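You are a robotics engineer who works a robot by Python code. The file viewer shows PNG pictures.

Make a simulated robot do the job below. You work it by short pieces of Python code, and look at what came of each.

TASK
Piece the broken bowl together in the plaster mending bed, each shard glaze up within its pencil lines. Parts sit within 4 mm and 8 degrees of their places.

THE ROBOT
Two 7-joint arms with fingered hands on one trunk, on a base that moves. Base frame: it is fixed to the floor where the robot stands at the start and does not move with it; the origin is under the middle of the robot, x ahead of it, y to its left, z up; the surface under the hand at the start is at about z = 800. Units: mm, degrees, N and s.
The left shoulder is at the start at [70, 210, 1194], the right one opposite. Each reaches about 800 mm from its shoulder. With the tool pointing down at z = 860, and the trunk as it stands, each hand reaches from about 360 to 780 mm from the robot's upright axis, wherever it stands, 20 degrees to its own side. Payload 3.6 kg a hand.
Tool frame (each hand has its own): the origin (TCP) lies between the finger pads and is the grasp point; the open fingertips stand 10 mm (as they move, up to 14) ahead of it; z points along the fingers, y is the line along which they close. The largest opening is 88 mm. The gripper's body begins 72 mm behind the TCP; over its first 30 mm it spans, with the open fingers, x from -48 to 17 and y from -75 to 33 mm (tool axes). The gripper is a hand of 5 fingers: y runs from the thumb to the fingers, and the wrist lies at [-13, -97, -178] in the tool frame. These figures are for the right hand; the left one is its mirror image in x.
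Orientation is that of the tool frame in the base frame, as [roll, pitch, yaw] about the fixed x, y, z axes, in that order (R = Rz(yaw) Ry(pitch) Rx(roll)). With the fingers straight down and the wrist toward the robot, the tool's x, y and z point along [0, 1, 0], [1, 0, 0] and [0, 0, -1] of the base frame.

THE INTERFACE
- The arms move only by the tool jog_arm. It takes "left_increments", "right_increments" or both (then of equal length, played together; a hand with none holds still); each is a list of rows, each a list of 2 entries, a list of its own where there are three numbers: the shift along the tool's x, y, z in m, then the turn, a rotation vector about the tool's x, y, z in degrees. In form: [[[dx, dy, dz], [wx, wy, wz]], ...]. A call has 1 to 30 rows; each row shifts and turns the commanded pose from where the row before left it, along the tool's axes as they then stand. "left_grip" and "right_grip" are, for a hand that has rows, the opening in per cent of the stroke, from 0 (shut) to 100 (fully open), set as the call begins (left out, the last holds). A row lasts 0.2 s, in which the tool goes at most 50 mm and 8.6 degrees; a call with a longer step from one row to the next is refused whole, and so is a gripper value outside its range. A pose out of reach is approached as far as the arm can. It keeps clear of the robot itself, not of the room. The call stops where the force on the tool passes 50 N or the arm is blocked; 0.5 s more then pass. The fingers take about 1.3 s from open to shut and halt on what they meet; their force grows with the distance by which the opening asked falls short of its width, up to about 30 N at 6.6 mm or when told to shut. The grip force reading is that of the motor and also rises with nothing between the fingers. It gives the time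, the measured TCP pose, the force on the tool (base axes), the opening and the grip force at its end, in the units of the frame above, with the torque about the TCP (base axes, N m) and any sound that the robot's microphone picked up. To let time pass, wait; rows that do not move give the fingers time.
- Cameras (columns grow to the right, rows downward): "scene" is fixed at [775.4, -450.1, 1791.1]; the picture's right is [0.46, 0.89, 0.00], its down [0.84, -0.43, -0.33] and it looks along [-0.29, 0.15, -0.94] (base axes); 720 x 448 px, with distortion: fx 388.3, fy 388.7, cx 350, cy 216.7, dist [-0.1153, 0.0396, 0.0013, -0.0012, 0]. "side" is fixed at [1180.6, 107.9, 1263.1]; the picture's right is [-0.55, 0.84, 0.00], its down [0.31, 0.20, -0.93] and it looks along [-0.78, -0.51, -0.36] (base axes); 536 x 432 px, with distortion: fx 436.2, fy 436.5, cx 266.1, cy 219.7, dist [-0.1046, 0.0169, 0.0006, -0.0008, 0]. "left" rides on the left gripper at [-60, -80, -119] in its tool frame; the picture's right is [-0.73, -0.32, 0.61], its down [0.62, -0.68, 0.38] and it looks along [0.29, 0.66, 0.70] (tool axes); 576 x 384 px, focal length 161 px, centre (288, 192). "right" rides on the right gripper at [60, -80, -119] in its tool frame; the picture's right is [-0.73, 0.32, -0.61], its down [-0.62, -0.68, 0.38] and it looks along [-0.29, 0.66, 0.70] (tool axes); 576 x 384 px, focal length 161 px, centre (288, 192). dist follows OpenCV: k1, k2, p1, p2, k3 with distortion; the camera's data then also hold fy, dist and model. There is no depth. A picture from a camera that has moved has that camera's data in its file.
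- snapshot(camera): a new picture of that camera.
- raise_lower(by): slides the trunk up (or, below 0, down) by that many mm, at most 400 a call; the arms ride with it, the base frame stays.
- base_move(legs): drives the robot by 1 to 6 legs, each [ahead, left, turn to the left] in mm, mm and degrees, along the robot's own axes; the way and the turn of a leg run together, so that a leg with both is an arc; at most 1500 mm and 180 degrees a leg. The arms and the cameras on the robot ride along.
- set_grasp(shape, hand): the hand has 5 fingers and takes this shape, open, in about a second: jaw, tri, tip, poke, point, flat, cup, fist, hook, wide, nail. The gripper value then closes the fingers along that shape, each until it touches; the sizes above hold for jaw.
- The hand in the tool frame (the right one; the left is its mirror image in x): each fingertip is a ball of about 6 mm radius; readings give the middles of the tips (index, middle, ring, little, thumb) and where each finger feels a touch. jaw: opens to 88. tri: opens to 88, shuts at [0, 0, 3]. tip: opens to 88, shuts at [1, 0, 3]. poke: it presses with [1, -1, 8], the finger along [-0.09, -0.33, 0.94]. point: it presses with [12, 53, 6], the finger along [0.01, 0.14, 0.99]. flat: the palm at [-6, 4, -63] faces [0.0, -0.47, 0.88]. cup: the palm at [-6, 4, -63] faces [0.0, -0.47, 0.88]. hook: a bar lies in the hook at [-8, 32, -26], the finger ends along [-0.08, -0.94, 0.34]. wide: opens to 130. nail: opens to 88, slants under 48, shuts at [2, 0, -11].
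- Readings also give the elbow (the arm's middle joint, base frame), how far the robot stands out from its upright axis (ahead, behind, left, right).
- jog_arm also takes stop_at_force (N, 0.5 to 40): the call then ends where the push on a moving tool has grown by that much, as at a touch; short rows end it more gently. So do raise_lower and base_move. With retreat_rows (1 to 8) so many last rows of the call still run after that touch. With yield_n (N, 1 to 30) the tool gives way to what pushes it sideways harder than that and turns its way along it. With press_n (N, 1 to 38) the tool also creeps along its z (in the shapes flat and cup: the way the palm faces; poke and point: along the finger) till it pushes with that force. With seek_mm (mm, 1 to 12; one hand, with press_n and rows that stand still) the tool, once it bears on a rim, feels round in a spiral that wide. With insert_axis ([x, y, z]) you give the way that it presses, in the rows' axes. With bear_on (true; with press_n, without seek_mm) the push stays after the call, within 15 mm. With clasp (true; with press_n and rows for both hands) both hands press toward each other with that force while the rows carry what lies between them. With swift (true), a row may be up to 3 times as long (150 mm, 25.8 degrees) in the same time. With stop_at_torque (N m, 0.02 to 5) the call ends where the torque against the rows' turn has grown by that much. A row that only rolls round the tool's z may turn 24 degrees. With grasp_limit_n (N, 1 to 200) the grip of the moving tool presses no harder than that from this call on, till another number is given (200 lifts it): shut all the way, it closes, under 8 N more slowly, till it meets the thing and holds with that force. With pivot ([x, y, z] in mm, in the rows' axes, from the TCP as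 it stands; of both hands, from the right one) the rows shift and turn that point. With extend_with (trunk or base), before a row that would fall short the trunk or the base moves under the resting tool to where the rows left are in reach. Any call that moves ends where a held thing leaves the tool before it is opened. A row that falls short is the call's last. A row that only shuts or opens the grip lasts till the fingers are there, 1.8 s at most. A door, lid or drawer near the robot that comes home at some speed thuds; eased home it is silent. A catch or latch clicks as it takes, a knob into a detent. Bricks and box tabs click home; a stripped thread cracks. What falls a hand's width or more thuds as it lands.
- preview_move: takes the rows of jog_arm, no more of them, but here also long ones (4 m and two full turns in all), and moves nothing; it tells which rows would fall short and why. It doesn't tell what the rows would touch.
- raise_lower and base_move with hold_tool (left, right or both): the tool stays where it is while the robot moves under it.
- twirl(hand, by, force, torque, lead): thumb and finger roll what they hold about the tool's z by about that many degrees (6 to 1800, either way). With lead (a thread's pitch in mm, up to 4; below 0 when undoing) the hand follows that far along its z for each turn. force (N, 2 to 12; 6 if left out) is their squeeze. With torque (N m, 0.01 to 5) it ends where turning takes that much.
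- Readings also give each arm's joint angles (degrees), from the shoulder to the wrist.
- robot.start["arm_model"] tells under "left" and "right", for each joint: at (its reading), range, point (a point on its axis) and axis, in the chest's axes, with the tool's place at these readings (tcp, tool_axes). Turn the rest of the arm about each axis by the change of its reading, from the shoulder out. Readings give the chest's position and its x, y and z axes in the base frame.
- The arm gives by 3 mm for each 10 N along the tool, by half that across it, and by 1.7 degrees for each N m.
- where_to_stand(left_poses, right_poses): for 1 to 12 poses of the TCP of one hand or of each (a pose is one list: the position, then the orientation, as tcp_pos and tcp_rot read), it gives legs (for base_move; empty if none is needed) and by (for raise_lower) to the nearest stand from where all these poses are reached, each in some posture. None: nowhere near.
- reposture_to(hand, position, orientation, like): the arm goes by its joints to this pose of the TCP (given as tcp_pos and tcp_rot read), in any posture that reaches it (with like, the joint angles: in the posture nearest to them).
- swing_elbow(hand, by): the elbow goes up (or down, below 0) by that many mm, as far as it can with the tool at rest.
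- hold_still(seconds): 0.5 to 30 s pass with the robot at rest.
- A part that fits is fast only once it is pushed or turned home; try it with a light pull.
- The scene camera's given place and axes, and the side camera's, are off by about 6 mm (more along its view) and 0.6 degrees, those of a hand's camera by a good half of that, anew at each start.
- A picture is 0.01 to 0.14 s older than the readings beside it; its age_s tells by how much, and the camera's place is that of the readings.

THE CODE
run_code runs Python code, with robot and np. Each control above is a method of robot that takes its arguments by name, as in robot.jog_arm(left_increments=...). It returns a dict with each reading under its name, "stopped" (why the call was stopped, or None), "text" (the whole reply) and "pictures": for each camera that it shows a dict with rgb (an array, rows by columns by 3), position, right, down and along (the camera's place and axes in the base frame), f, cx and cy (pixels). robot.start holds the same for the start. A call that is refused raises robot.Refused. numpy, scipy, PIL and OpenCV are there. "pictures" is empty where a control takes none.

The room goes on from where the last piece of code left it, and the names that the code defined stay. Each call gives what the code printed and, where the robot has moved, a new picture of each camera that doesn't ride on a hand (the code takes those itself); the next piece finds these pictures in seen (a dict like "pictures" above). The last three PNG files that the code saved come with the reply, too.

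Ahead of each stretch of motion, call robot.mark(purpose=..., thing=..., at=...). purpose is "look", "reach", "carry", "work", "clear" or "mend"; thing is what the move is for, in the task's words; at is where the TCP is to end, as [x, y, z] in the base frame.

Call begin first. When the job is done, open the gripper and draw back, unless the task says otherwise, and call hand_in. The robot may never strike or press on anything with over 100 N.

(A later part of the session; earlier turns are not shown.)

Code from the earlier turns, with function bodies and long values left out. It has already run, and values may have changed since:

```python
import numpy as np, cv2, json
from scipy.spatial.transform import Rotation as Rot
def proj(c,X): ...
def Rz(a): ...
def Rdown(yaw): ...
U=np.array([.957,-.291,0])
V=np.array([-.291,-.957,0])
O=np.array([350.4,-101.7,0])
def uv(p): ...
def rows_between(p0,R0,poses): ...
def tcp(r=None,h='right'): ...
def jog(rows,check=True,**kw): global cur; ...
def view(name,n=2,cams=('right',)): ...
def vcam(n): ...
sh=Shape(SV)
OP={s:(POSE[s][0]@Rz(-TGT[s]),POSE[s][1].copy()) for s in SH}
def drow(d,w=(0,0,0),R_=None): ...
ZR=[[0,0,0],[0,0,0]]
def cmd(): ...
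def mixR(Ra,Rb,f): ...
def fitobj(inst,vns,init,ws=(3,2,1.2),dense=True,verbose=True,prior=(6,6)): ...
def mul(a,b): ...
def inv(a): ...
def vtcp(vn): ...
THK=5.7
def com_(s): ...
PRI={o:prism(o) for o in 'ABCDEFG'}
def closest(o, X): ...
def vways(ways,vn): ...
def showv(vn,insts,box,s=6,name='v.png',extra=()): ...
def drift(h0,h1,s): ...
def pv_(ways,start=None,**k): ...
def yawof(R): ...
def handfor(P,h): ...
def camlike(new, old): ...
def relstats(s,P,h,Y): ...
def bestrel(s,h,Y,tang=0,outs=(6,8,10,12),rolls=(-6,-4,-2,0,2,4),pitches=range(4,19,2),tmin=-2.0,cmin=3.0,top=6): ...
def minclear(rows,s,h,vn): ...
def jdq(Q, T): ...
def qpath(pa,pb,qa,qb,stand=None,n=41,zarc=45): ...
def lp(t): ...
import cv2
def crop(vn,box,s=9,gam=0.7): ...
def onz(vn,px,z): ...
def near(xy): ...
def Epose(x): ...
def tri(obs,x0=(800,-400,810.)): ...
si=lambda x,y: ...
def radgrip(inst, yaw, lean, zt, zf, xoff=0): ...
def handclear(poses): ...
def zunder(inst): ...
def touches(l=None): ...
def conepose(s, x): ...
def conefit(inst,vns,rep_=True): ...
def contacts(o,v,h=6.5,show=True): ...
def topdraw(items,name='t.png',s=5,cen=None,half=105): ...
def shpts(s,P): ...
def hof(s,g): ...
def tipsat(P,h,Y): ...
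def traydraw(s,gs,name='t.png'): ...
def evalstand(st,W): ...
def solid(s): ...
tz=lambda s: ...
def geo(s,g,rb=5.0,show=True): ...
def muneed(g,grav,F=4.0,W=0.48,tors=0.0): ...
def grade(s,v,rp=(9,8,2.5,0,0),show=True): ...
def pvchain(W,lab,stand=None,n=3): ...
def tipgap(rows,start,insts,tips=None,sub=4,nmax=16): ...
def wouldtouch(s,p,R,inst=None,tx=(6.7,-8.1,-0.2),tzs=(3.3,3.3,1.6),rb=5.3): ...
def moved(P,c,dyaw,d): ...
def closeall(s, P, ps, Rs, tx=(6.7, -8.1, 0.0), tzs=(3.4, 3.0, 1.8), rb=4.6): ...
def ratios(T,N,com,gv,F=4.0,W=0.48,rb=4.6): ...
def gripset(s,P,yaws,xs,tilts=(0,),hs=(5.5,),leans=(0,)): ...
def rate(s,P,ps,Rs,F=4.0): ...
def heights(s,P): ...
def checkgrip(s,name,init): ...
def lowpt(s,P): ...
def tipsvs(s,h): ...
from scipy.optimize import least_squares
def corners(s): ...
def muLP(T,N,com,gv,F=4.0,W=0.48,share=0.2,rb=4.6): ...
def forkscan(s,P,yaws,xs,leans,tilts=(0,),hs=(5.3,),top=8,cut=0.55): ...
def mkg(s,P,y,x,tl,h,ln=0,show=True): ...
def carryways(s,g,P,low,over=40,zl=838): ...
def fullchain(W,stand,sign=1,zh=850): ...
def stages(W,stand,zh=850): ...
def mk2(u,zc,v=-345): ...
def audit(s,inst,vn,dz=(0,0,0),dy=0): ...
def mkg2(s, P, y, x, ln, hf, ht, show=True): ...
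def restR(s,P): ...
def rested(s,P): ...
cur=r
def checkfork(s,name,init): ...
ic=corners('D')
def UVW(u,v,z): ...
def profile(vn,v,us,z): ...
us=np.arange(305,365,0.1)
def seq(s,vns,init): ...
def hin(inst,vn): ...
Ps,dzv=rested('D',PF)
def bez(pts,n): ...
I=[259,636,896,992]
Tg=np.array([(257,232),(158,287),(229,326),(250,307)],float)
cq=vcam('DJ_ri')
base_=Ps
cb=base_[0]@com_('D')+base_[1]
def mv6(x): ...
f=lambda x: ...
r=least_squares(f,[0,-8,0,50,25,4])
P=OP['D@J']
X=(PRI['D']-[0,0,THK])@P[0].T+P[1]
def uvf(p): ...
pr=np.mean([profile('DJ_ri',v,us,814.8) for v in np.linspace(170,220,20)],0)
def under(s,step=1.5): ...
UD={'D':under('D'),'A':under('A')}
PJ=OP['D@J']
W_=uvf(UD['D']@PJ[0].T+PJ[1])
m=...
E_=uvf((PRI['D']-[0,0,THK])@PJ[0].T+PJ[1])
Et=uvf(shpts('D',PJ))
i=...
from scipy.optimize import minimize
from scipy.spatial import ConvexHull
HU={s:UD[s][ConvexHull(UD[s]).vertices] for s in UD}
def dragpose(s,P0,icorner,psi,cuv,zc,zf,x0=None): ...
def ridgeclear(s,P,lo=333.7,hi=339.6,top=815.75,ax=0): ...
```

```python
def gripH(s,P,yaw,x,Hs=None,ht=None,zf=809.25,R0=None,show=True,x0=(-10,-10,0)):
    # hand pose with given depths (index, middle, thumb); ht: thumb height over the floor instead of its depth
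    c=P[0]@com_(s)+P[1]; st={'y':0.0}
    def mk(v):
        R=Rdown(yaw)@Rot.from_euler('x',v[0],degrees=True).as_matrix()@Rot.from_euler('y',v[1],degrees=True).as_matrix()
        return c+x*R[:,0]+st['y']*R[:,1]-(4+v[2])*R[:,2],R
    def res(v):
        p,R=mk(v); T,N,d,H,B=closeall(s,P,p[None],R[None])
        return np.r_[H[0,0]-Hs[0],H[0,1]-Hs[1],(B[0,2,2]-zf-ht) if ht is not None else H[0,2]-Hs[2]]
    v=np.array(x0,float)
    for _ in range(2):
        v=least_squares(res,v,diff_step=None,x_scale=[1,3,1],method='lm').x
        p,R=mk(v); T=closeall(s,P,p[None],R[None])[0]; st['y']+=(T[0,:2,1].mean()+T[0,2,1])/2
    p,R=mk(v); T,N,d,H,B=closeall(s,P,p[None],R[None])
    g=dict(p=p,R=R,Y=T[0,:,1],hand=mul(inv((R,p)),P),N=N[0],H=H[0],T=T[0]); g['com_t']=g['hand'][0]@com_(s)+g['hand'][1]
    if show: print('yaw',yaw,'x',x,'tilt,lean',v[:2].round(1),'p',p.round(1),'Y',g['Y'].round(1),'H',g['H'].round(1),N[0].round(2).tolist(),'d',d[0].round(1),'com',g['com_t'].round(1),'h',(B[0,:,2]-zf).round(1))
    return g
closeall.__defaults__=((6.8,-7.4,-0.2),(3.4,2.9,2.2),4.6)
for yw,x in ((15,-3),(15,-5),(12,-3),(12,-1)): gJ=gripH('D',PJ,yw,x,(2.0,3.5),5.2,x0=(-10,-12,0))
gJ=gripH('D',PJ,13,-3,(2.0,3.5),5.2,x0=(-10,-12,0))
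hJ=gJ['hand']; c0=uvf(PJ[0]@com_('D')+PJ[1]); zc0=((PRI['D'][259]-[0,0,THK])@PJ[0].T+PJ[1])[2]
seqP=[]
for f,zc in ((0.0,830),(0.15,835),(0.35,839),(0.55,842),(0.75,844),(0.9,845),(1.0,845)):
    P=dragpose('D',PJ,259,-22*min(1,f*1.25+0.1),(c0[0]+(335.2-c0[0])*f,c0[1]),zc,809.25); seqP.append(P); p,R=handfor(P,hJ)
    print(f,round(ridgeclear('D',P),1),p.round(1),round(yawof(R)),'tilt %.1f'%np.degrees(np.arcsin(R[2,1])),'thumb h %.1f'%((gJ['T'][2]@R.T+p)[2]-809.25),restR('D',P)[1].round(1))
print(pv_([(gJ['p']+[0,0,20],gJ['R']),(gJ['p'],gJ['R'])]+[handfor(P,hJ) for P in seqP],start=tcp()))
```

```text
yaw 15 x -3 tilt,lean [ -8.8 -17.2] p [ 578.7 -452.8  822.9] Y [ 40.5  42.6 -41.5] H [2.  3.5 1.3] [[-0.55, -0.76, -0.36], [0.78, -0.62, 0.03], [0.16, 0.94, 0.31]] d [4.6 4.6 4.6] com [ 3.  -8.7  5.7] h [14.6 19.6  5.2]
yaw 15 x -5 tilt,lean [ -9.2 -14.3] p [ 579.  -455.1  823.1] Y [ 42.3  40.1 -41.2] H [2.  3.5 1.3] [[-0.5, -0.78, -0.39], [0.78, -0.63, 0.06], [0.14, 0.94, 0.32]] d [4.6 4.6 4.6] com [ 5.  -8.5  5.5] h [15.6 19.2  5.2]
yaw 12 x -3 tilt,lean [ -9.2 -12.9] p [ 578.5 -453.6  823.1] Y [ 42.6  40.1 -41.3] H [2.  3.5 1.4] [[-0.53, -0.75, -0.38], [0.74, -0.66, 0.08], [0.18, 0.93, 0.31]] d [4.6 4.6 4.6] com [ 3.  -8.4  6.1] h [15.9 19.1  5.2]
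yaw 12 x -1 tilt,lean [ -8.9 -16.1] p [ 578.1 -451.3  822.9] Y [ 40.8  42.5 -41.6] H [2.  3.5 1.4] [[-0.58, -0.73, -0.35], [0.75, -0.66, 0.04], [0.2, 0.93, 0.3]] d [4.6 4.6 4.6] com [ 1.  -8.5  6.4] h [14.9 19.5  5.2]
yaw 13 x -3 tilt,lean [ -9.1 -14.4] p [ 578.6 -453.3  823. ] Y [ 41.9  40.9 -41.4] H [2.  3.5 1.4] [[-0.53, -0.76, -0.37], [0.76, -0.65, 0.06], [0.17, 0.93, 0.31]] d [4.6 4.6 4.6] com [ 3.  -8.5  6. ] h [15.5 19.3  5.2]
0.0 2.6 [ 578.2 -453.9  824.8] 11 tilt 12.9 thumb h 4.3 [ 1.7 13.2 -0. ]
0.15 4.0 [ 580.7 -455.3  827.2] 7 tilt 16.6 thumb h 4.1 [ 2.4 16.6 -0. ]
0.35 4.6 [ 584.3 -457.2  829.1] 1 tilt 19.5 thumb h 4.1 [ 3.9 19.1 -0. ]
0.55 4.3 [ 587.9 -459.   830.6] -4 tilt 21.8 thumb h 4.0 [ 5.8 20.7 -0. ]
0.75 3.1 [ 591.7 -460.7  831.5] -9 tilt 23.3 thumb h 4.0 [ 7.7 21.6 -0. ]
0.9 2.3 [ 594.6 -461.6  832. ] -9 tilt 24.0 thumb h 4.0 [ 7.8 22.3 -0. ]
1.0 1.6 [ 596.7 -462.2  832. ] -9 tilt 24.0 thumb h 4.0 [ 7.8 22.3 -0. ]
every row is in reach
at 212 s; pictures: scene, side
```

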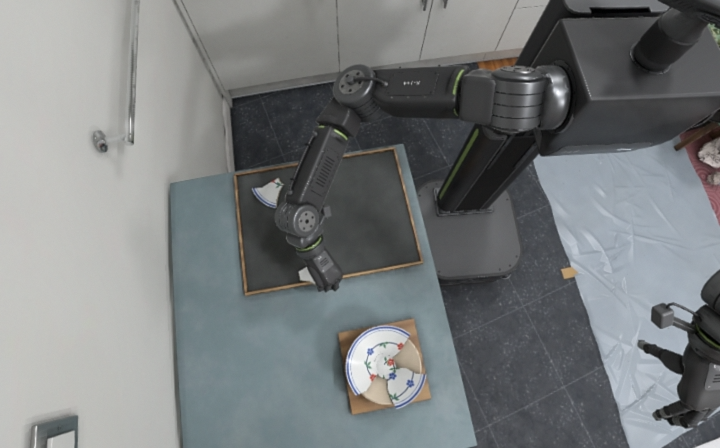

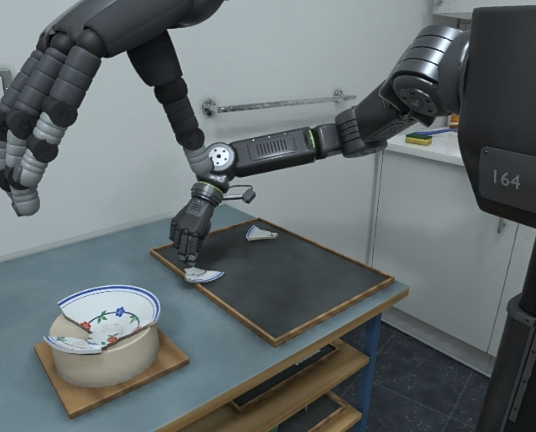

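```python
gJ=gripH('D',PJ,13,-3,(2.0,3.5),5.0,x0=(-10,-12,0))
robot.mark(purpose='mend',thing='shard D, which fell onto the tray frame',at=[float(x) for x in gJ['p']])
p0,R0=vtcp('DJ_ri'); zt=gJ['R'][:,2]; hov=gJ['p']+[0,0,13]
ways=[(p0*(1-f)+hov*f+[0,0,dz],mixR(R0,gJ['R'],f)) for f,dz in ((0.15,2),(0.4,6),(0.65,8),(0.85,7),(0.97,4),(1,0))]
jog(rows_between(p0,R0,ways),right_grip=93)
view('DK'); fitobj('D@K',['DK_ri'],PJ); PK=OP['D@K']; print(uvf(PK[0]@com_('D')+PK[1]),restR('D',PK)[1],lowpt('D',PK),vtcp('DK_ri')[0],cmd()[0],ridgeclear('D',PK))
showv('DK_ri',['D@K'],(190,130,370,320),s=4)
def ridgeview(vn,z=815.3,vr=(180,225)):
    pr=np.mean([profile(vn,v,us,z) for v in np.linspace(*vr,20)],0); c=vcam(vn)['pos']
    print(vn,'slope %.2f'%((335-uvf(c)[0])/(c[2]-z)),'top',us[np.gradient(pr[:,0]).argmax()].round(1),us[np.gradient(pr[:,2]-pr[:,0]).argmax()].round(1),'foot',us[np.gradient(pr[:,2]).argmin()].round(1))
for vn in ('DK_ri','DJ_ri','DE_ri','DF_ri','DD_ri'): ridgeview(vn)
```

```text
yaw 13 x -3 tilt,lean [ -9.2 -14.4] p [ 578.5 -453.4  822.9] Y [ 41.9  40.9 -41.4] H [2.  3.5 1.6] [[-0.53, -0.76, -0.38], [0.76, -0.65, 0.06], [0.17, 0.93, 0.31]] d [4.6 4.6 4.6] com [ 3.  -8.5  5.9] h [15.5 19.3  5. ]
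t 213.5 stop None pos [578.0, -454.0, 835.7] rot [170.6, 14.3, 100.8] F [-0.1, 0.8, -0.2] T [0.0, 0.0, 0.0] w 81.3 ff 0.0
   tips [[8.8, 47.7, 3.1], [-8.4, 45.7, 4.6], [-0.4, -47.8, 2.2]] q [-42.5, 44.6, 43.8, 78.8, 108.6, -59.1, -99.4] chest [566.5, 192.5, 1240.9]
    right joints allow a turn about the tool's z of [40.0, -120.0]
D@K edges {'DK_ri': 58} dense ['DK_ri'] sd [0.16 0.07 0.18 0.23 0.21 0.07]
[314.09 271.87 814.15] [ 2.55  9.61 -0.  ] [ 551.73 -420.02  807.68] [ 578.83 -452.75  835.48] [ 577.66 -453.62  835.86] -0.797320855482667
DK_ri slope 1.24 top 332.7 339.1 foot 325.2
DJ_ri slope 0.64 top 333.2 339.1 foot 328.9
DE_ri slope 0.94 top 333.5 339.5 foot 327.5
DF_ri slope 1.29 top 334.3 340.1 foot 326.2
DD_ri slope 1.03 top 334.1 339.6 foot 327.5
at 213 s; pictures: scene, side, v.png
```

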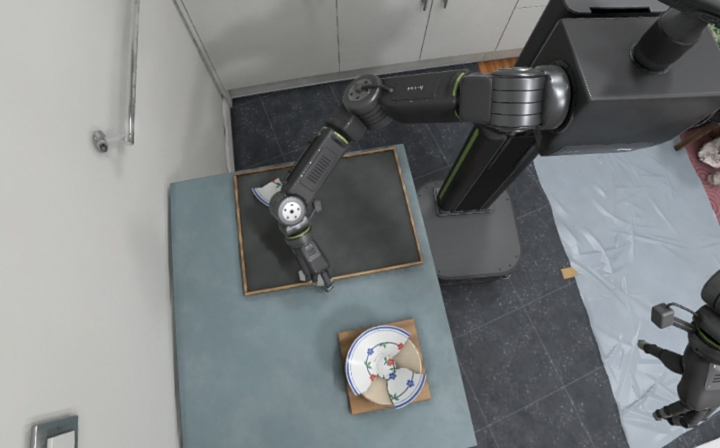

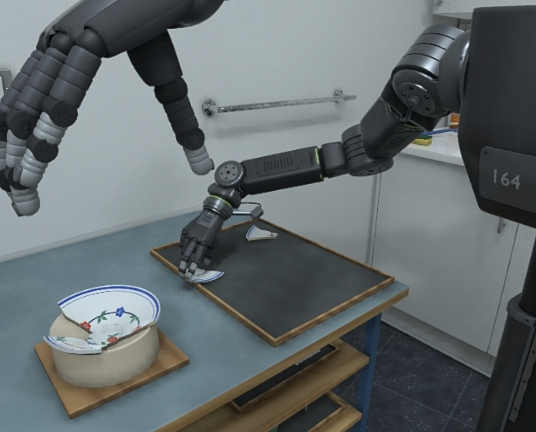

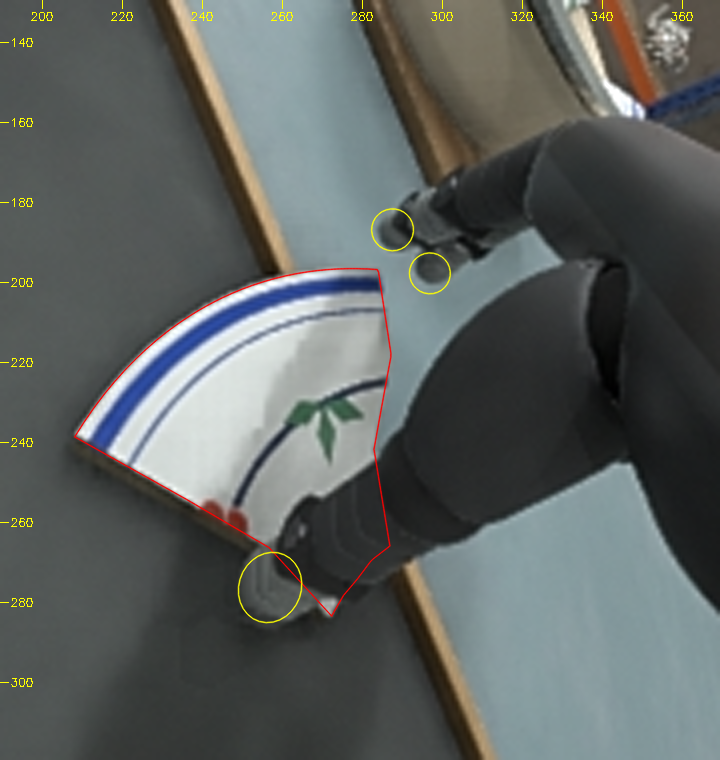

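```python
dK=(PK[0]@com_('D')+PK[1])-(PJ[0]@com_('D')+PJ[1]); print(dK)
gp=gJ['p']+dK+0.5*gJ['R'][:,1]
ways=[(gp+[0,0,dz],gJ['R']) for dz in (8,4,1.5,0)]
for w in ways:
    B=np.array(cur['right_fingertips'])[[0,1,4]]@w[1].T+w[0]; Xo=(B-PK[1])@PK[0]; print(closest('D',Xo)[1].round(1))
jog(rows_between(*cmd(),vways(ways,'DK_ri'))+[ZR],stop_at_force=2.5); touches()
def chk(s,name,init):
    view(name); vn=name+'_ri'; inst=s+'@'+name; fitobj(inst,[vn],init); P=OP[inst]; p,R=vtcp(vn)
    T,N,d,H,B=closeall(s,P,p[None],R[None]); com=(P[0]@com_(s)+P[1]-p)@R
    print('tcp',p,'Y',T[0,:,1].round(1),'H',H[0].round(1),N[0].round(2).tolist(),'com',com.round(1),'| COM uv',uvf(P[0]@com_(s)+P[1]).round(1),'tilt',restR(s,P)[1].round(1),'low %.1f'%lowpt(s,P)[2],'thumb z %.1f'%B[0,2,2])
    return P,p,R
P_,p_,R_=chk('D','DL',PK)
showv('DL_ri',['D@DL'],(190,130,370,320),s=4)
```

```text
[ 0.69  0.5  -1.09]
[10.2 12.  12.4]
[ 9.4 10.4 10.9]
[ 9.7  9.5 10.4]
[10.1  9.  10.1]
t 214.6 stop None pos [577.5, -454.4, 821.9] rot [170.7, 14.3, 100.8] F [-0.1, 0.1, 1.1] T [-0.03, 0.06, 0.0] w 81.4 ff 0.0
   tips [[8.8, 47.7, 3.1], [-8.4, 45.7, 4.6], [-0.4, -47.8, 2.2]] q [-40.3, 44.3, 41.8, 76.3, 108.3, -59.0, -101.3] chest [566.8, 192.6, 1242.6]
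    right_touch [None, None, None, None, [1.6, -51.1, 7.1]]
    right joints allow a turn about the tool's z of [50.0, -120.0]
touch offsets [None, None, [1.6, -3.3, 4.1]]
D@DL edges {'DL_ri': 52} dense ['DL_ri'] sd [0.16 0.07 0.16 0.21 0.2  0.07]
tcp [ 577.79 -455.04  822.23] Y [ 42.6  39.9 -41. ] H [2.4 3.7 1. ] [[-0.53, -0.76, -0.37], [0.76, -0.65, 0.07], [0.18, 0.94, 0.31]] com [ 3.9 -8.3  5.9] | COM uv [313.1 273.6 814.3] tilt [ 2.3  9.9 -0. ] low 807.9 thumb z 813.8
at 215 s; pictures: scene, side, v.png
```

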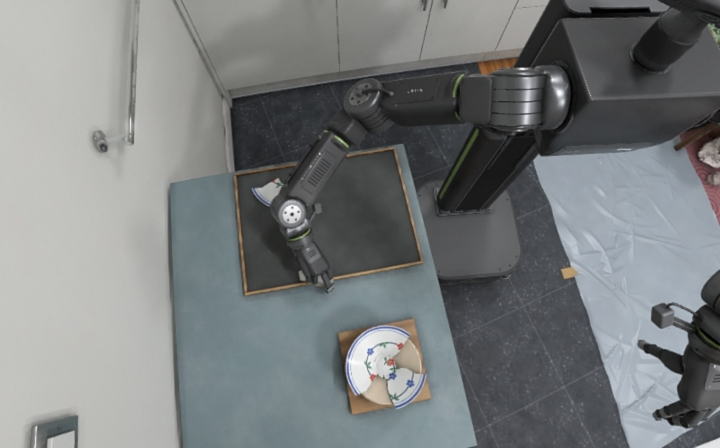

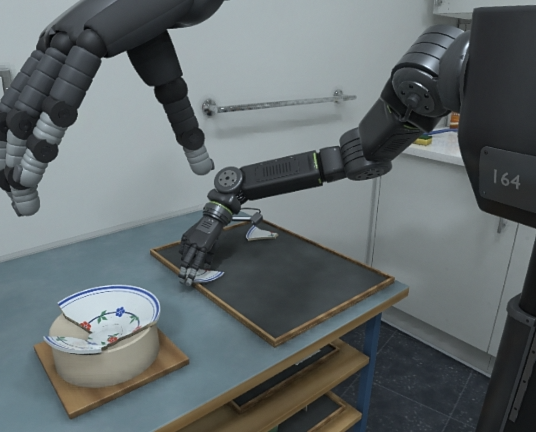

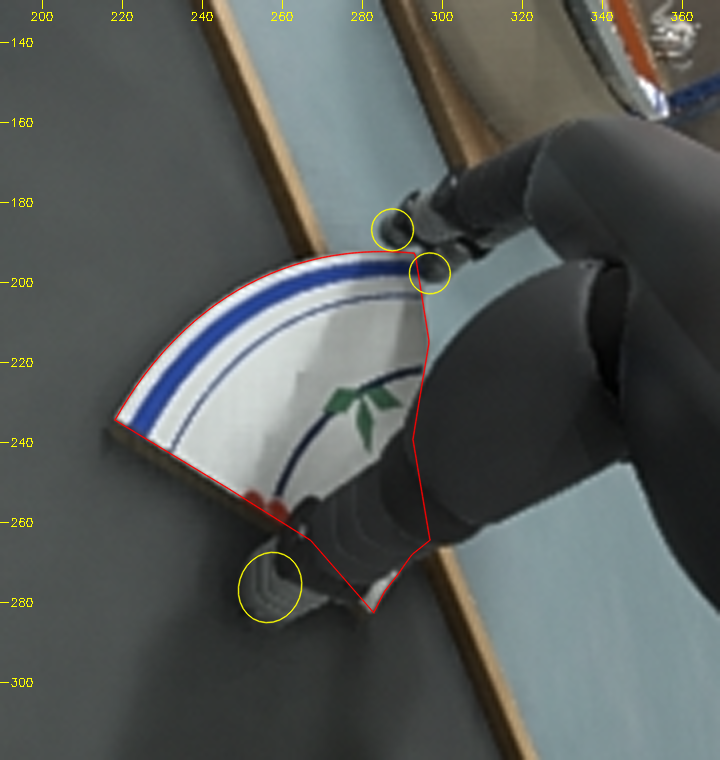

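```python
jog([ZR]*2,right_grip=0,grasp_limit_n=3.5); touches()
P_,p_,R_=chk('D','DM',OP['D@DL']); hM=mul(inv((R_,p_)),P_); tipsvs('D',hM); ridgeview('DM_ri',814.4); ridgeview('DL_ri',814.4)
showv('DM_ri',['D@DM'],(190,130,370,320),s=4)
```

```text
t 216.1 stop None pos [577.4, -454.4, 822.3] rot [170.9, 14.3, 100.8] F [-0.6, -0.2, 3.1] T [-0.04, 0.11, -0.02] w 68.1 ff 3.7
   tips [[7.7, 40.1, 3.3], [-8.1, 38.1, 3.0], [-1.3, -41.0, 2.1]] q [-40.4, 44.4, 41.8, 76.4, 108.2, -58.9, -101.1] chest [566.7, 192.9, 1242.6]
    left_mean force [0.24, -0.04, -0.27]
    right_mean force [-0.76, 0.01, 2.43]
    right_touch [[5.1, 36.8, 1.4], [-3.6, 35.9, 3.5], None, None, [1.0, -41.4, 6.8]]
    right joints allow a turn about the tool's z of [50.0, -120.0]
touch offsets [[-2.1, -3.3, -1.6], [3.6, -2.2, 0.5], [1.0, -0.4, 3.8]]
D@DM edges {'DM_ri': 51} dense ['DM_ri'] sd [0.16 0.07 0.16 0.21 0.19 0.07]
tcp [ 578.43 -453.75  823.99] Y [ 40.8  39.9 -41.8] H [ 2.9  4.5 -0. ] [[-0.51, -0.78, -0.36], [0.77, -0.64, 0.08], [0.16, 0.94, 0.29]] com [ 3.9 -9.2  6.1] | COM uv [312.5 272.7 815.8] tilt [ 1.8 10.6 -0. ] low 809.5 thumb z 815.6
d [4.51 4.   4.14] H [ 2.7   4.18 -0.63] N [[-0.54, -0.76, -0.36], [0.77, -0.64, 0.08], [0.19, 0.89, 0.42]] com [ 3.88 -9.25  6.1 ]
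DM_ri slope 1.36 top 335.4 341.4 foot 326.8
DL_ri slope 1.40 top 332.9 339.1 foot 324.3
at 216 s; pictures: scene, side, v.png
```

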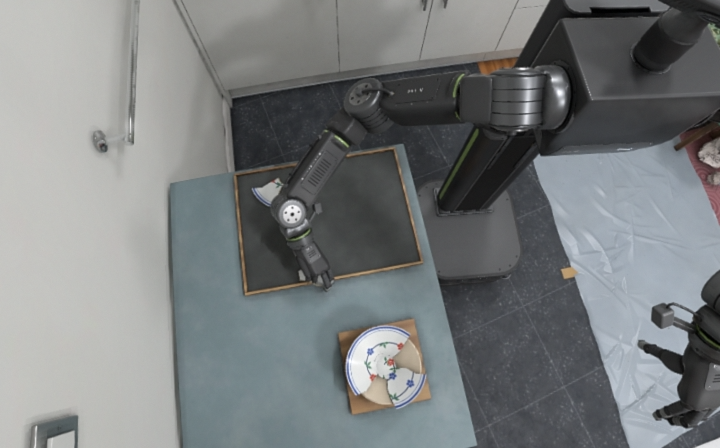

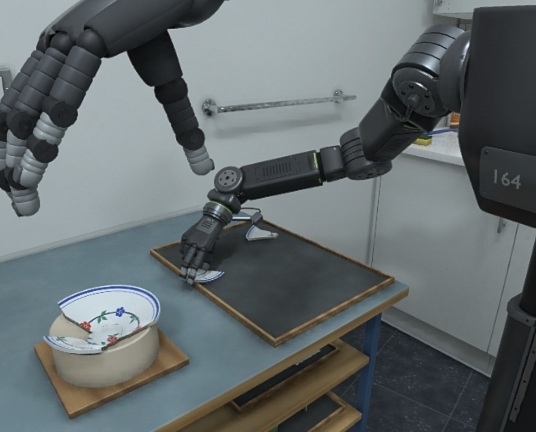

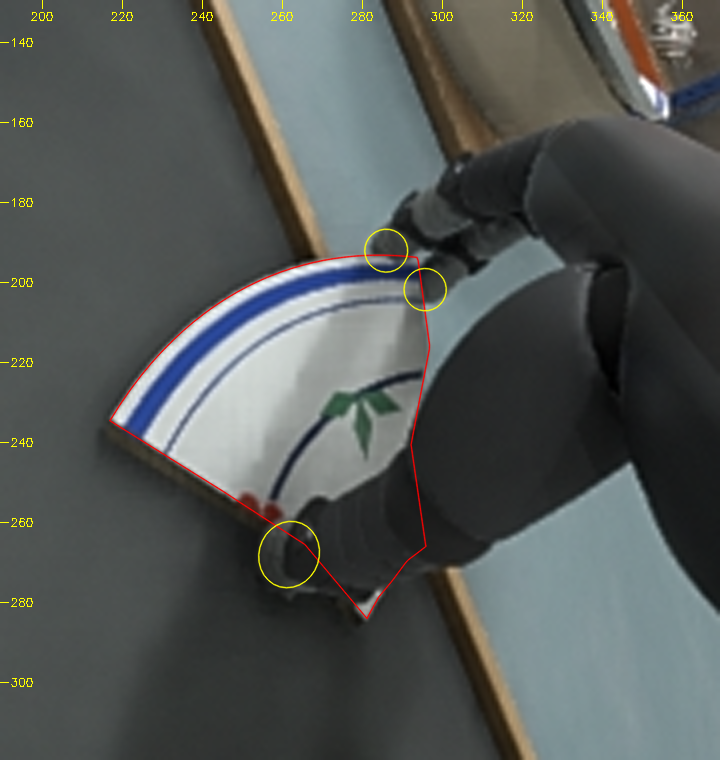

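```python
PM=OP['D@DM']; c0=uvf(PM[0]@com_('D')+PM[1]); Tm=np.array(cur['right_fingertips'])[4]; th0=(Tm@R_.T+p_)[2]
ways=[]
for f,zc in ((0.0,830.5),(0.15,835),(0.35,839),(0.55,842),(0.75,844),(0.9,844.5),(1.0,844.5)):
    P=dragpose('D',PM,259,-22*min(1,f*1.25+0.1),(c0[0]+(335.2-c0[0])*f,c0[1]),zc,809.5); p,R=handfor(P,hM)
    lift=th0+0.6-(Tm@R.T+p)[2]; ways.append((p+[0,0,lift],R))
    print(f,round(ridgeclear('D',P,333.6,339.5,815.8),1),p.round(1),round(yawof(R)),'lift %.1f'%lift)
rows=rows_between(*cmd(),vways(ways,'DM_ri')); print([round(float(np.linalg.norm(r[1])),1) for r in rows])
jog(rows+[ZR],stop_at_force=5); touches()
P_,p_,R_=chk('D','DN',mul(tcp()[::-1],hM)); hN=mul(inv((R_,p_)),P_); drift(hM,hN,'D'); tipsvs('D',hN); ridgeview('DN_ri',815.5)
showv('DN_ri',['D@DN'],(190,130,370,320),s=4)
```

```text
0.0 3.3 [ 578.1 -454.3  825.5] 11 lift 1.2
0.15 4.5 [ 580.8 -455.9  827.7] 7 lift 1.3
0.35 4.9 [ 584.5 -457.9  829.7] 1 lift 1.3
0.55 4.4 [ 588.2 -459.9  831.1] -4 lift 1.3
0.75 3.1 [ 592.  -461.6  832.1] -9 lift 1.3
0.9 2.2 [ 595.2 -462.6  832.4] -9 lift 1.3
1.0 1.4 [ 597.4 -463.3  832.4] -9 lift 1.3
[3.7, 5.3, 6.2, 5.9, 4.9, 0.4, 0.0]
t 218.0 stop None pos [597.3, -464.4, 832.3] rot [157.1, 13.4, 75.3] F [-2.0, 0.6, 4.3] T [0.02, 0.17, 0.0] w 64.4 ff 3.7
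   tips [[7.7, 40.1, 3.3], [-6.9, 38.7, 3.2], [0.2, -39.8, 2.1]] q [-38.8, 33.6, 45.0, 83.6, 109.7, -42.8, -90.9] chest [565.1, 194.9, 1241.6]
    right_touch [[5.2, 37.2, 1.9], [-4.0, 35.5, 3.7], None, None, [2.5, -39.2, 7.1]]
    right joints allow a turn about the tool's z of [30.0, -170.0]
touch offsets [[-2.0, -2.9, -1.1], [3.2, -3.2, 0.7], [2.5, 0.6, 4.1]]
D@DN edges {'DN_ri': 54} dense ['DN_ri'] sd [0.15 0.12 0.12 0.19 0.21 0.07]
tcp [ 596.53 -463.43  831.69] Y [ 41.2  38.9 -41.5] H [ 2.5  4.2 -0.8] [[-0.5, -0.78, -0.37], [0.77, -0.63, 0.1], [0.18, 0.87, 0.45]] com [ 4.7 -9.4  6.6] | COM uv [334.6 272.4 821.2] tilt [ 8.9 21.6 -0. ] low 807.6 thumb z 814.1
drift [ 0.85 -0.12  0.47] [-0.13 -1.28  0.41]
d [4.13 4.03 3.19] H [ 2.44  4.49 -1.3 ] N [[-0.5, -0.78, -0.37], [0.77, -0.63, 0.1], [0.22, 0.72, 0.66]] com [ 4.73 -9.36  6.57]
DN_ri slope 1.38 top 330.5 336.1 foot 322.4
at 218 s; pictures: scene, side, v.png
```

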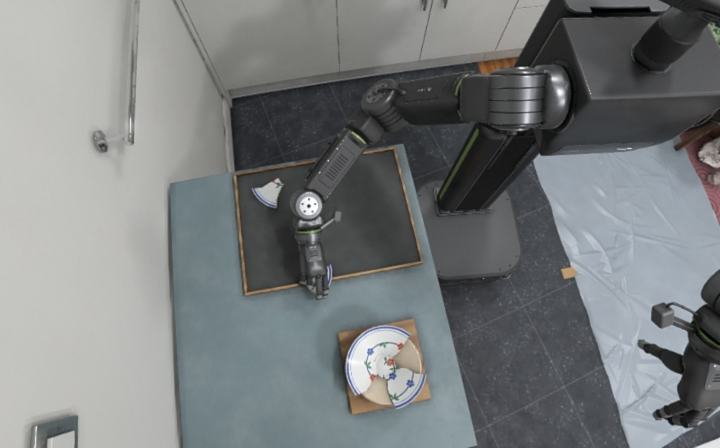

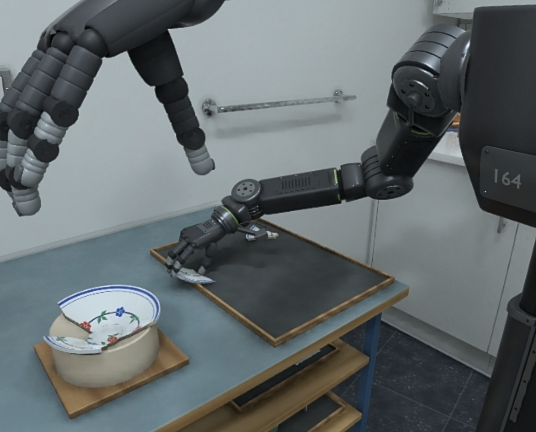

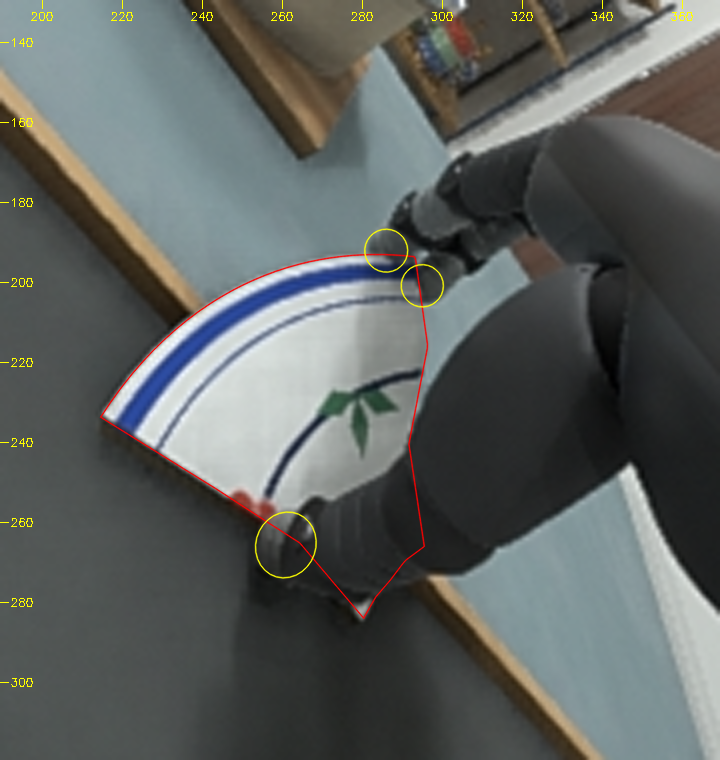

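```python
PN=OP['D@DN']; zf=807.6; zt=zf+6.3; ue=330.5+1.38*(815.5-zt); print('edge',ue,'clear',ridgeclear('D',PN,ue,ue+5.8,zt))
c0=uvf(PN[0]@com_('D')+PN[1]); zc0=((PRI['D'][259]-[0,0,THK])@PN[0].T+PN[1])[2]; print(c0,zc0)
from scipy.optimize import brentq
f=lambda zc,du: ridgeclear('D',dragpose('D',PN,259,0,(ue+du,c0[1]),zc,zf),ue,ue+5.8,zt)
for du in (-0.7,1.5): print(du,[(z,round(f(z,du),1)) for z in (836,838,840,842,844)])
zc=brentq(lambda z:f(z,-0.7)-0.1,832,846); Pa_=dragpose('D',PN,259,0,(ue-0.7,c0[1]),zc,zf); print(zc,restR('D',Pa_)[1])
p,R=handfor(Pa_,hN); Tm=np.array(cur['right_fingertips'])[4]; p=p+[0,0,(Tm@R_.T+p_)[2]+0.9-(Tm@R.T+p)[2]]
print(p-p_, np.degrees(Rot.from_matrix(R_.T@R).as_rotvec()))
jog(rows_between(*cmd(),vways([(0.5*(p+p_),mixR(R_,R,0.5)),(p,R)],'DN_ri')),stop_at_force=4); touches()
P_,p_,R_=chk('D','DO',Pa_); hO=mul(inv((R_,p_)),P_); tipsvs('D',hO); ridgeview('DO_ri',lowpt('D',P_)[2]+6.3)
```

```text
edge 332.708 clear 1.4166339990960979
[334.64 272.41 821.18] 843.375288209542
-0.7 [(836, np.float64(-0.8)), (838, np.float64(0.0)), (840, np.float64(0.9)), (842, np.float64(1.8)), (844, np.float64(2.6))]
1.5 [(836, np.float64(-1.4)), (838, np.float64(-0.5)), (840, np.float64(0.3)), (842, np.float64(1.1)), (844, np.float64(1.8))]
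838.1204153099592 [ 7.76 18.44 -0.  ]
[-1.77  0.35 -1.37] [ 3.52  0.62 -0.64]
t 219.0 stop None pos [596.0, -463.0, 831.7] rot [160.5, 13.3, 76.1] F [0.5, -0.3, 1.9] T [0.0, 0.03, 0.01] w 66.7 ff 3.3
   tips [[7.8, 41.7, 4.0], [-6.9, 38.7, 3.2], [0.5, -38.8, 2.2]] q [-41.0, 35.8, 43.6, 85.2, 106.7, -40.7, -86.0] chest [565.6, 194.4, 1241.6]
    right_touch [[4.6, 36.7, -0.5], [-3.1, 36.2, 4.3], None, None, [0.1, -37.3, 7.1]]
    right joints allow a turn about the tool's z of [20.0, -300.0]
touch offsets [[-2.6, -5.0, -3.5], [4.1, -2.5, 1.3], [0.1, 1.5, 4.1]]
D@DO edges {'DO_ri': 55} dense ['DO_ri'] sd [0.14 0.11 0.13 0.19 0.2  0.07]
tcp [ 595.86 -462.49  832.41] Y [ 41.1  39.7 -40.4] H [ 3.6  5.3 -1.8] [[-0.5, -0.79, -0.35], [0.77, -0.63, 0.11], [0.23, 0.73, 0.64]] com [ 4.5 -8.8  6.8] | COM uv [333.7 271.9 822.3] tilt [ 7.9 20.  -0. ] low 810.2 thumb z 817.4
d [5.75 3.55 3.41] H [ 3.69  5.4  -2.04] N [[-0.5, -0.79, -0.35], [0.77, -0.63, 0.11], [0.25, 0.51, 0.82]] com [ 4.53 -8.82  6.84]
DO_ri slope 1.24 top 331.9 338.0 foot 324.5
at 219 s; pictures: scene, side
```

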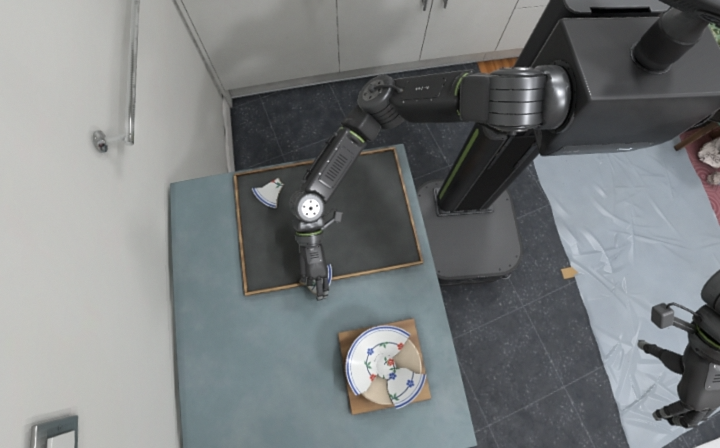

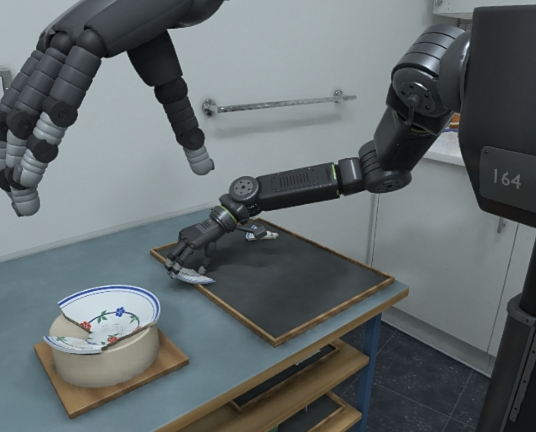

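```python
yh=R_[:,1]
jog([drow(3.4*yh),ZR],right_grip=80); touches()
P_,p_,R_=chk('D','DP',OP['D@DO']); hO=mul(inv((R_,p_)),P_); tipsvs('D',hO); ridgeview('DP_ri',815.5)
showv('DP_ri',['D@DP'],(190,130,370,320),s=4)
```

```text
t 220.0 stop None pos [598.4, -463.1, 831.3] rot [160.5, 13.2, 76.1] F [0.0, 0.3, 0.8] T [0.01, 0.06, -0.02] w 71.6 ff 0.0
   tips [[8.5, 40.9, 4.2], [-7.9, 40.9, 2.6], [-0.9, -43.5, 3.5]] q [-40.9, 36.0, 43.3, 85.6, 106.3, -40.3, -85.3] chest [565.4, 194.4, 1241.6]
    right_touch [None, None, None, None, [0.8, -40.3, 8.2]]
    right joints allow a turn about the tool's z of [20.0, -160.0]
touch offsets [None, None, [0.8, 3.2, 5.2]]
D@DP edges {'DP_ri': 59} dense ['DP_ri'] sd [0.13 0.11 0.12 0.19 0.19 0.06]
tcp [ 599.35 -464.59  832.49] Y [ 38.   37.4 -43.3] H [ 4.   5.9 -1.6] [[-0.51, -0.79, -0.34], [0.77, -0.64, 0.08], [0.22, 0.77, 0.6]] com [  4.1 -11.6   6.7] | COM uv [335.1 273.7 821.7] tilt [ 7.9 20.3 -0. ] low 809.4 thumb z 816.5
d [8.03 7.26 4.21] H [ 3.61  6.22 -0.62] N [[-0.51, -0.79, -0.34], [0.76, -0.65, 0.03], [0.19, 0.89, 0.41]] com [  4.06 -11.57   6.65]
DP_ri slope 1.18 top 333.3 339.1 foot 325.9
at 220 s; pictures: scene, side, v.png
```

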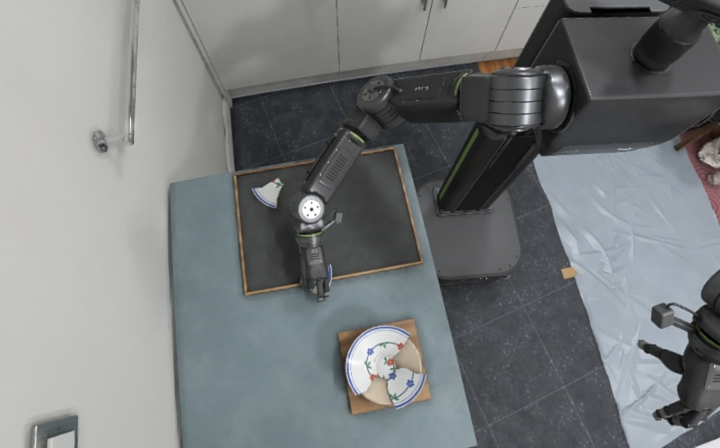

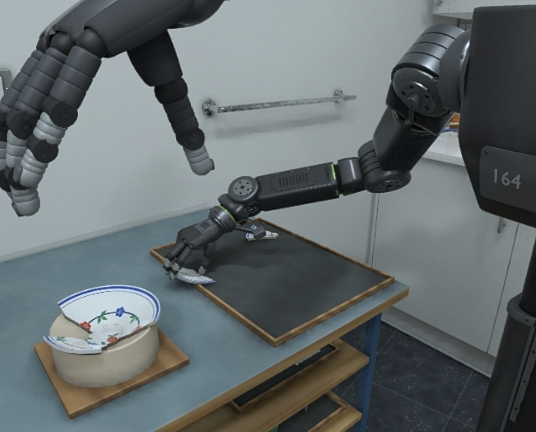

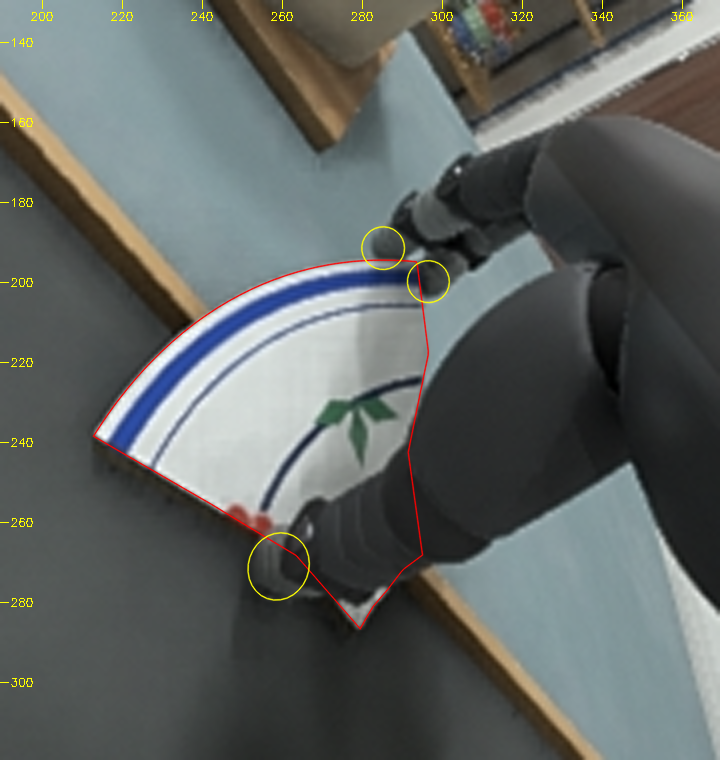

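```python
piv=UVW(333.2,273.7,815.7); print(ridgeclear('D',P_,333.2,339.1,815.7))
ways=[]
for a_ in (2,6,10,14,17.5,20.5,23,25):
    Rr=Rot.from_rotvec(-V*np.radians(a_)).as_matrix(); ways.append((Rr@(p_-piv)+piv,Rr@R_))
Rr=Rot.from_rotvec(-V*np.radians(21.7)).as_matrix(); Plev=(Rr@P_[0],Rr@(P_[1]-piv)+piv); print(restR('D',Plev)[1],uvf(Plev[0]@com_('D')+Plev[1]))
print(pv_(vways(ways,'DP_ri')))
jog(rows_between(*cmd(),vways(ways,'DP_ri'))+[ZR]); touches()
P_,p_,R_=chk('D','DQ',Plev); hO=mul(inv((R_,p_)),P_); tipsvs('D',hO); ridgeview('DQ_ri',lowpt('D',P_)[2])
showv('DQ_ri',['D@DQ'],(190,130,370,320),s=4)
```

```text
0.6235049055129639
[ 1.78  0.06 -0.  ] [337.17 273.65 820.67]
every row is in reach
t 222.2 stop None pos [604.6, -465.5, 825.2] rot [-174.3, 10.6, 81.5] F [0.1, -0.9, -0.2] T [0.01, 0.0, -0.02] w 70.5 ff 0.1
   tips [[8.5, 40.9, 4.2], [-7.9, 40.9, 2.6], [0.0, -42.1, 2.0]] q [-49.4, 56.4, 33.7, 89.8, 81.9, -39.7, -45.4] chest [566.5, 192.6, 1239.7]
    right joints allow a turn about the tool's z of [260.0, -70.0]
touch offsets [None, None, None]
D@DQ edges {'DQ_ri': 60} dense ['DQ_ri'] sd [0.07 0.09 0.17 0.2  0.19 0.07]
tcp [ 604.32 -465.61  826.53] Y [ 35.7  35.1 -35.3] H [ 8.1  8.7 -4.9] [[-0.29, -0.61, -0.74], [0.51, -0.61, -0.61], [0.12, -0.67, 0.73]] com [  5.2 -11.5   6.2] | COM uv [336.4 272.  820.7] tilt [ 1.4  1.3 -0. ] low 816.4 thumb z 827.9
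d [9.45 8.51 5.45] H [ 7.56  9.79 -3.69] N [[-0.43, -0.78, -0.47], [0.63, -0.66, -0.4], [0.26, 0.43, 0.87]] com [  5.16 -11.51   6.16]
DQ_ri slope 0.48 top 332.3 338.1 foot 328.9
at 222 s; pictures: scene, side, v.png
```

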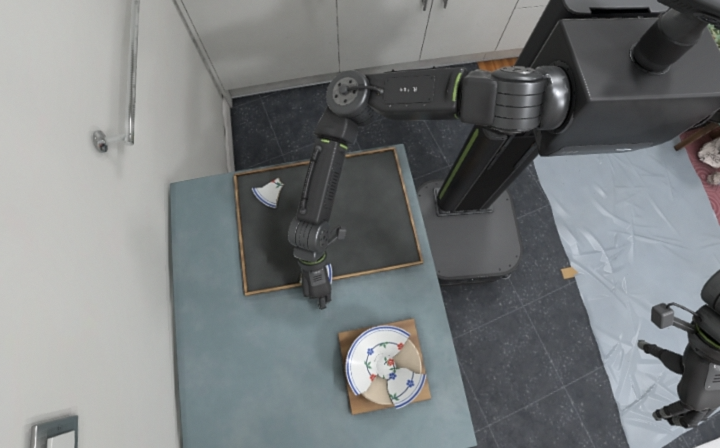

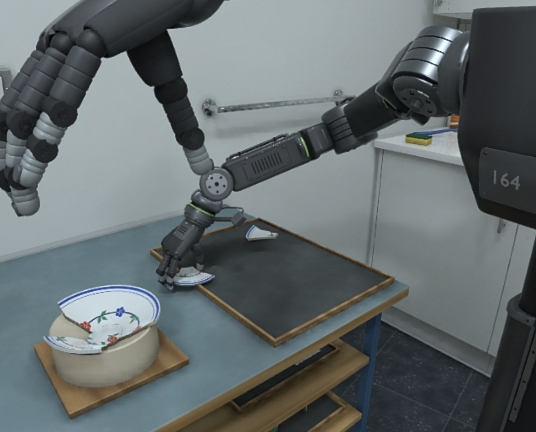

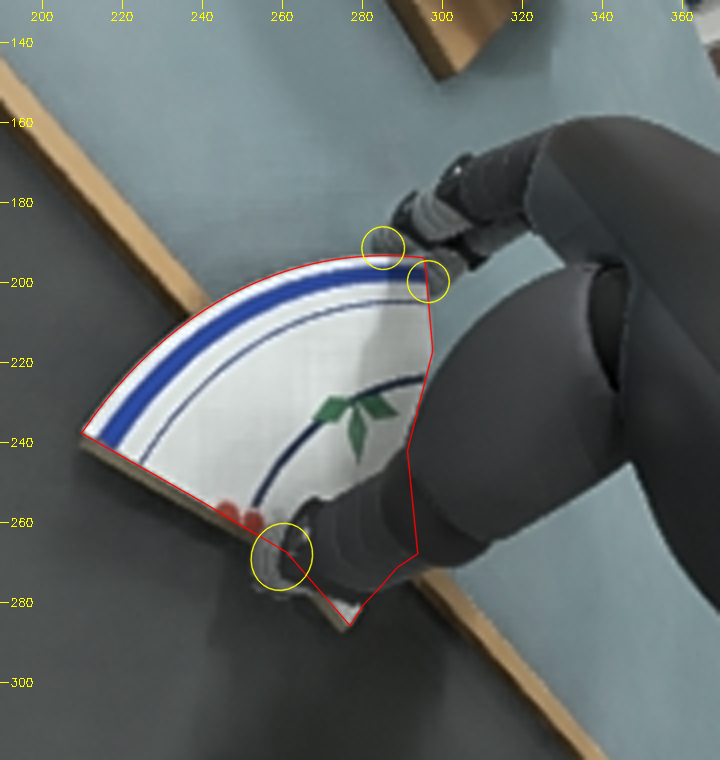

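```python
for inst,vn in (('E@k','Ek_ri'),('E@l','El_ri'),('E@m','Em_ri')):
    try: audit('E',inst,vn)
    except Exception as e: print(inst,e)
seq('E',['Ej_ri','Ek_ri','El_ri','Em_ri'],hin('E@k','Ek_ri'))
PQ=OP['D@DQ']; oy=gripset('D',PQ,[0],[0])[4]; print(oy, yawof(R_))
for rel,x in ((-60,-2),(-64,0),(-64,-2),(-68,0),(-68,2)):
    g=gripH('D',PQ,oy+rel,x,(2.5,4.2,8.3),None,zf=810.1,x0=(-6,-12,0))
    print('   mu',muLP(g['T'],g['N'],g['com_t'],-g['R'][2]))
    for tg in (0,-2): bestrel('D',g['hand'],g['Y'],tang=tg,outs=(10,12,14),rolls=(0,2,4,6,8),pitches=range(2,21,2),top=1)
```

```text
E@k Ek_ri F 4.0 d [5.5 4.1 6.4] H [ 1.1  5.1 11.7] [[0.08, -0.82, -0.56], [0.23, -0.82, -0.52], [0.15, 0.8, -0.58]] com [ 2.6  5.3 -2.6] mu 0.7 z 843.0
E@l El_ri F 4.4 d [4.8 3.5 6.1] H [ 0.5  5.  10.9] [[0.09, -0.83, -0.55], [0.25, -0.82, -0.51], [0.32, 0.87, -0.37]] com [ 2.4  5.6 -1.7] mu 0.5800000000000001 z 885.0
E@m Em_ri F 3.3 d [4.9 3.8 6.1] H [ 0.5  5.  11.1] [[0.1, -0.83, -0.55], [0.25, -0.82, -0.51], [0.13, 0.87, -0.47]] com [ 2.4  5.5 -1.9] mu 0.56 z 873.0
Ej_ri 145.1 F 4.0 com [ 23.1 -23.7 -45.2] H [-7.5 -2.4 65.1] r [140.9 145.6  91.6] [[0.24, -0.7, -0.67], [0.36, -0.61, -0.7], [0.12, 0.79, -0.61]]
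Ek_ri 146.7 F 4.0 com [ 18.4 -14.2 -23. ] H [ 7.  12.3 21.8] r [123.2 125.5  58.1] [[0.36, -0.77, -0.53], [0.5, -0.65, -0.58], [0.62, -0.4, -0.68]]
El_ri 149.2 F 4.4 com [ 16.5 -12.4 -16.5] H [10.3 16.7 16.9] r [118.4 121.   49.5] [[0.43, -0.76, -0.48], [0.57, -0.62, -0.54], [0.72, -0.48, -0.5]]
Em_ri 150.3 F 3.3 com [ 13.5  -7.  -12.6] H [ 6.  12.  16.2] r [111.5 113.9  43.9] [[0.36, -0.82, -0.44], [0.53, -0.65, -0.55], [0.72, -0.36, -0.6]]
50.99742227934123 -9.666751239566695
yaw -9.00257772065877 x -2 tilt,lean [ -5.6 -12.6] p [ 600.3 -462.4  823.7] Y [ 41.2  43.1 -42.2] H [2.5 4.2 8.3] [[-0.56, -0.71, -0.42], [0.76, -0.65, 0.0], [-0.02, 0.97, -0.26]] d [4.6 4.6 4.6] com [ 2.  -7.9  1.8] h [12.8 16.6  7.4]
   mu 0.45999999999999996
yaw -13.00257772065877 x 0 tilt,lean [ -5.5 -11.1] p [ 600.3 -460.9  823.9] Y [ 42.2  42.3 -42.3] H [2.5 4.2 8.3] [[-0.57, -0.71, -0.42], [0.72, -0.7, 0.03], [0.05, 0.96, -0.29]] d [4.6 4.6 4.6] com [ 0.  -7.7  2.5] h [13.3 16.5  7.6]
   mu 0.54
out,pitch,hin,roll (12, 16, 2.5, 2) tips -1.7 low 2.1 hi 4.9 com [ 3.16 -2.11 19.19] drop 17.3
yaw -13.00257772065877 x -2 tilt,lean [-5.9 -9.3] p [ 599.9 -462.9  824. ] Y [ 43.8  40.2 -42. ] H [2.5 4.2 8.3] [[-0.55, -0.71, -0.44], [0.71, -0.7, 0.05], [0.06, 0.96, -0.28]] d [4.6 4.6 4.6] com [ 2.  -7.7  2.2] h [14.  16.4  7.5]
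   mu 0.5
yaw -17.00257772065877 x 0 tilt,lean [-5.7 -7.3] p [ 599.9 -461.4  824.4] Y [ 45.   39.9 -42.5] H [2.5 4.2 8.3] [[-0.56, -0.7, -0.45], [0.66, -0.74, 0.08], [0.14, 0.95, -0.27]] d [4.6 4.6 4.6] com [ 0.  -7.5  3. ] h [14.5 16.3  7.9]
   mu 0.5800000000000001
out,pitch,hin,roll (12, 14, 2.5, 2) tips -1.9 low 2.1 hi 4.8 com [ 4.4  -2.11 18.15] drop 15.5
yaw -17.00257772065877 x 2 tilt,lean [-5.4 -9.3] p [ 600.4 -459.3  824.2] Y [ 43.4  41.9 -42.6] H [2.5 4.2 8.3] [[-0.61, -0.67, -0.42], [0.67, -0.74, 0.06], [0.12, 0.95, -0.29]] d [4.6 4.6 4.6] com [-2.  -7.2  3.3] h [13.8 16.4  8. ]
   mu 0.64
out,pitch,hin,roll (14, 14, 2.5, 2) tips -1.2 low 2.2 hi 4.8 com [ 6.4  -2.11 19.37] drop 15.5
at 222 s; pictures: none, as the robot has not moved
```

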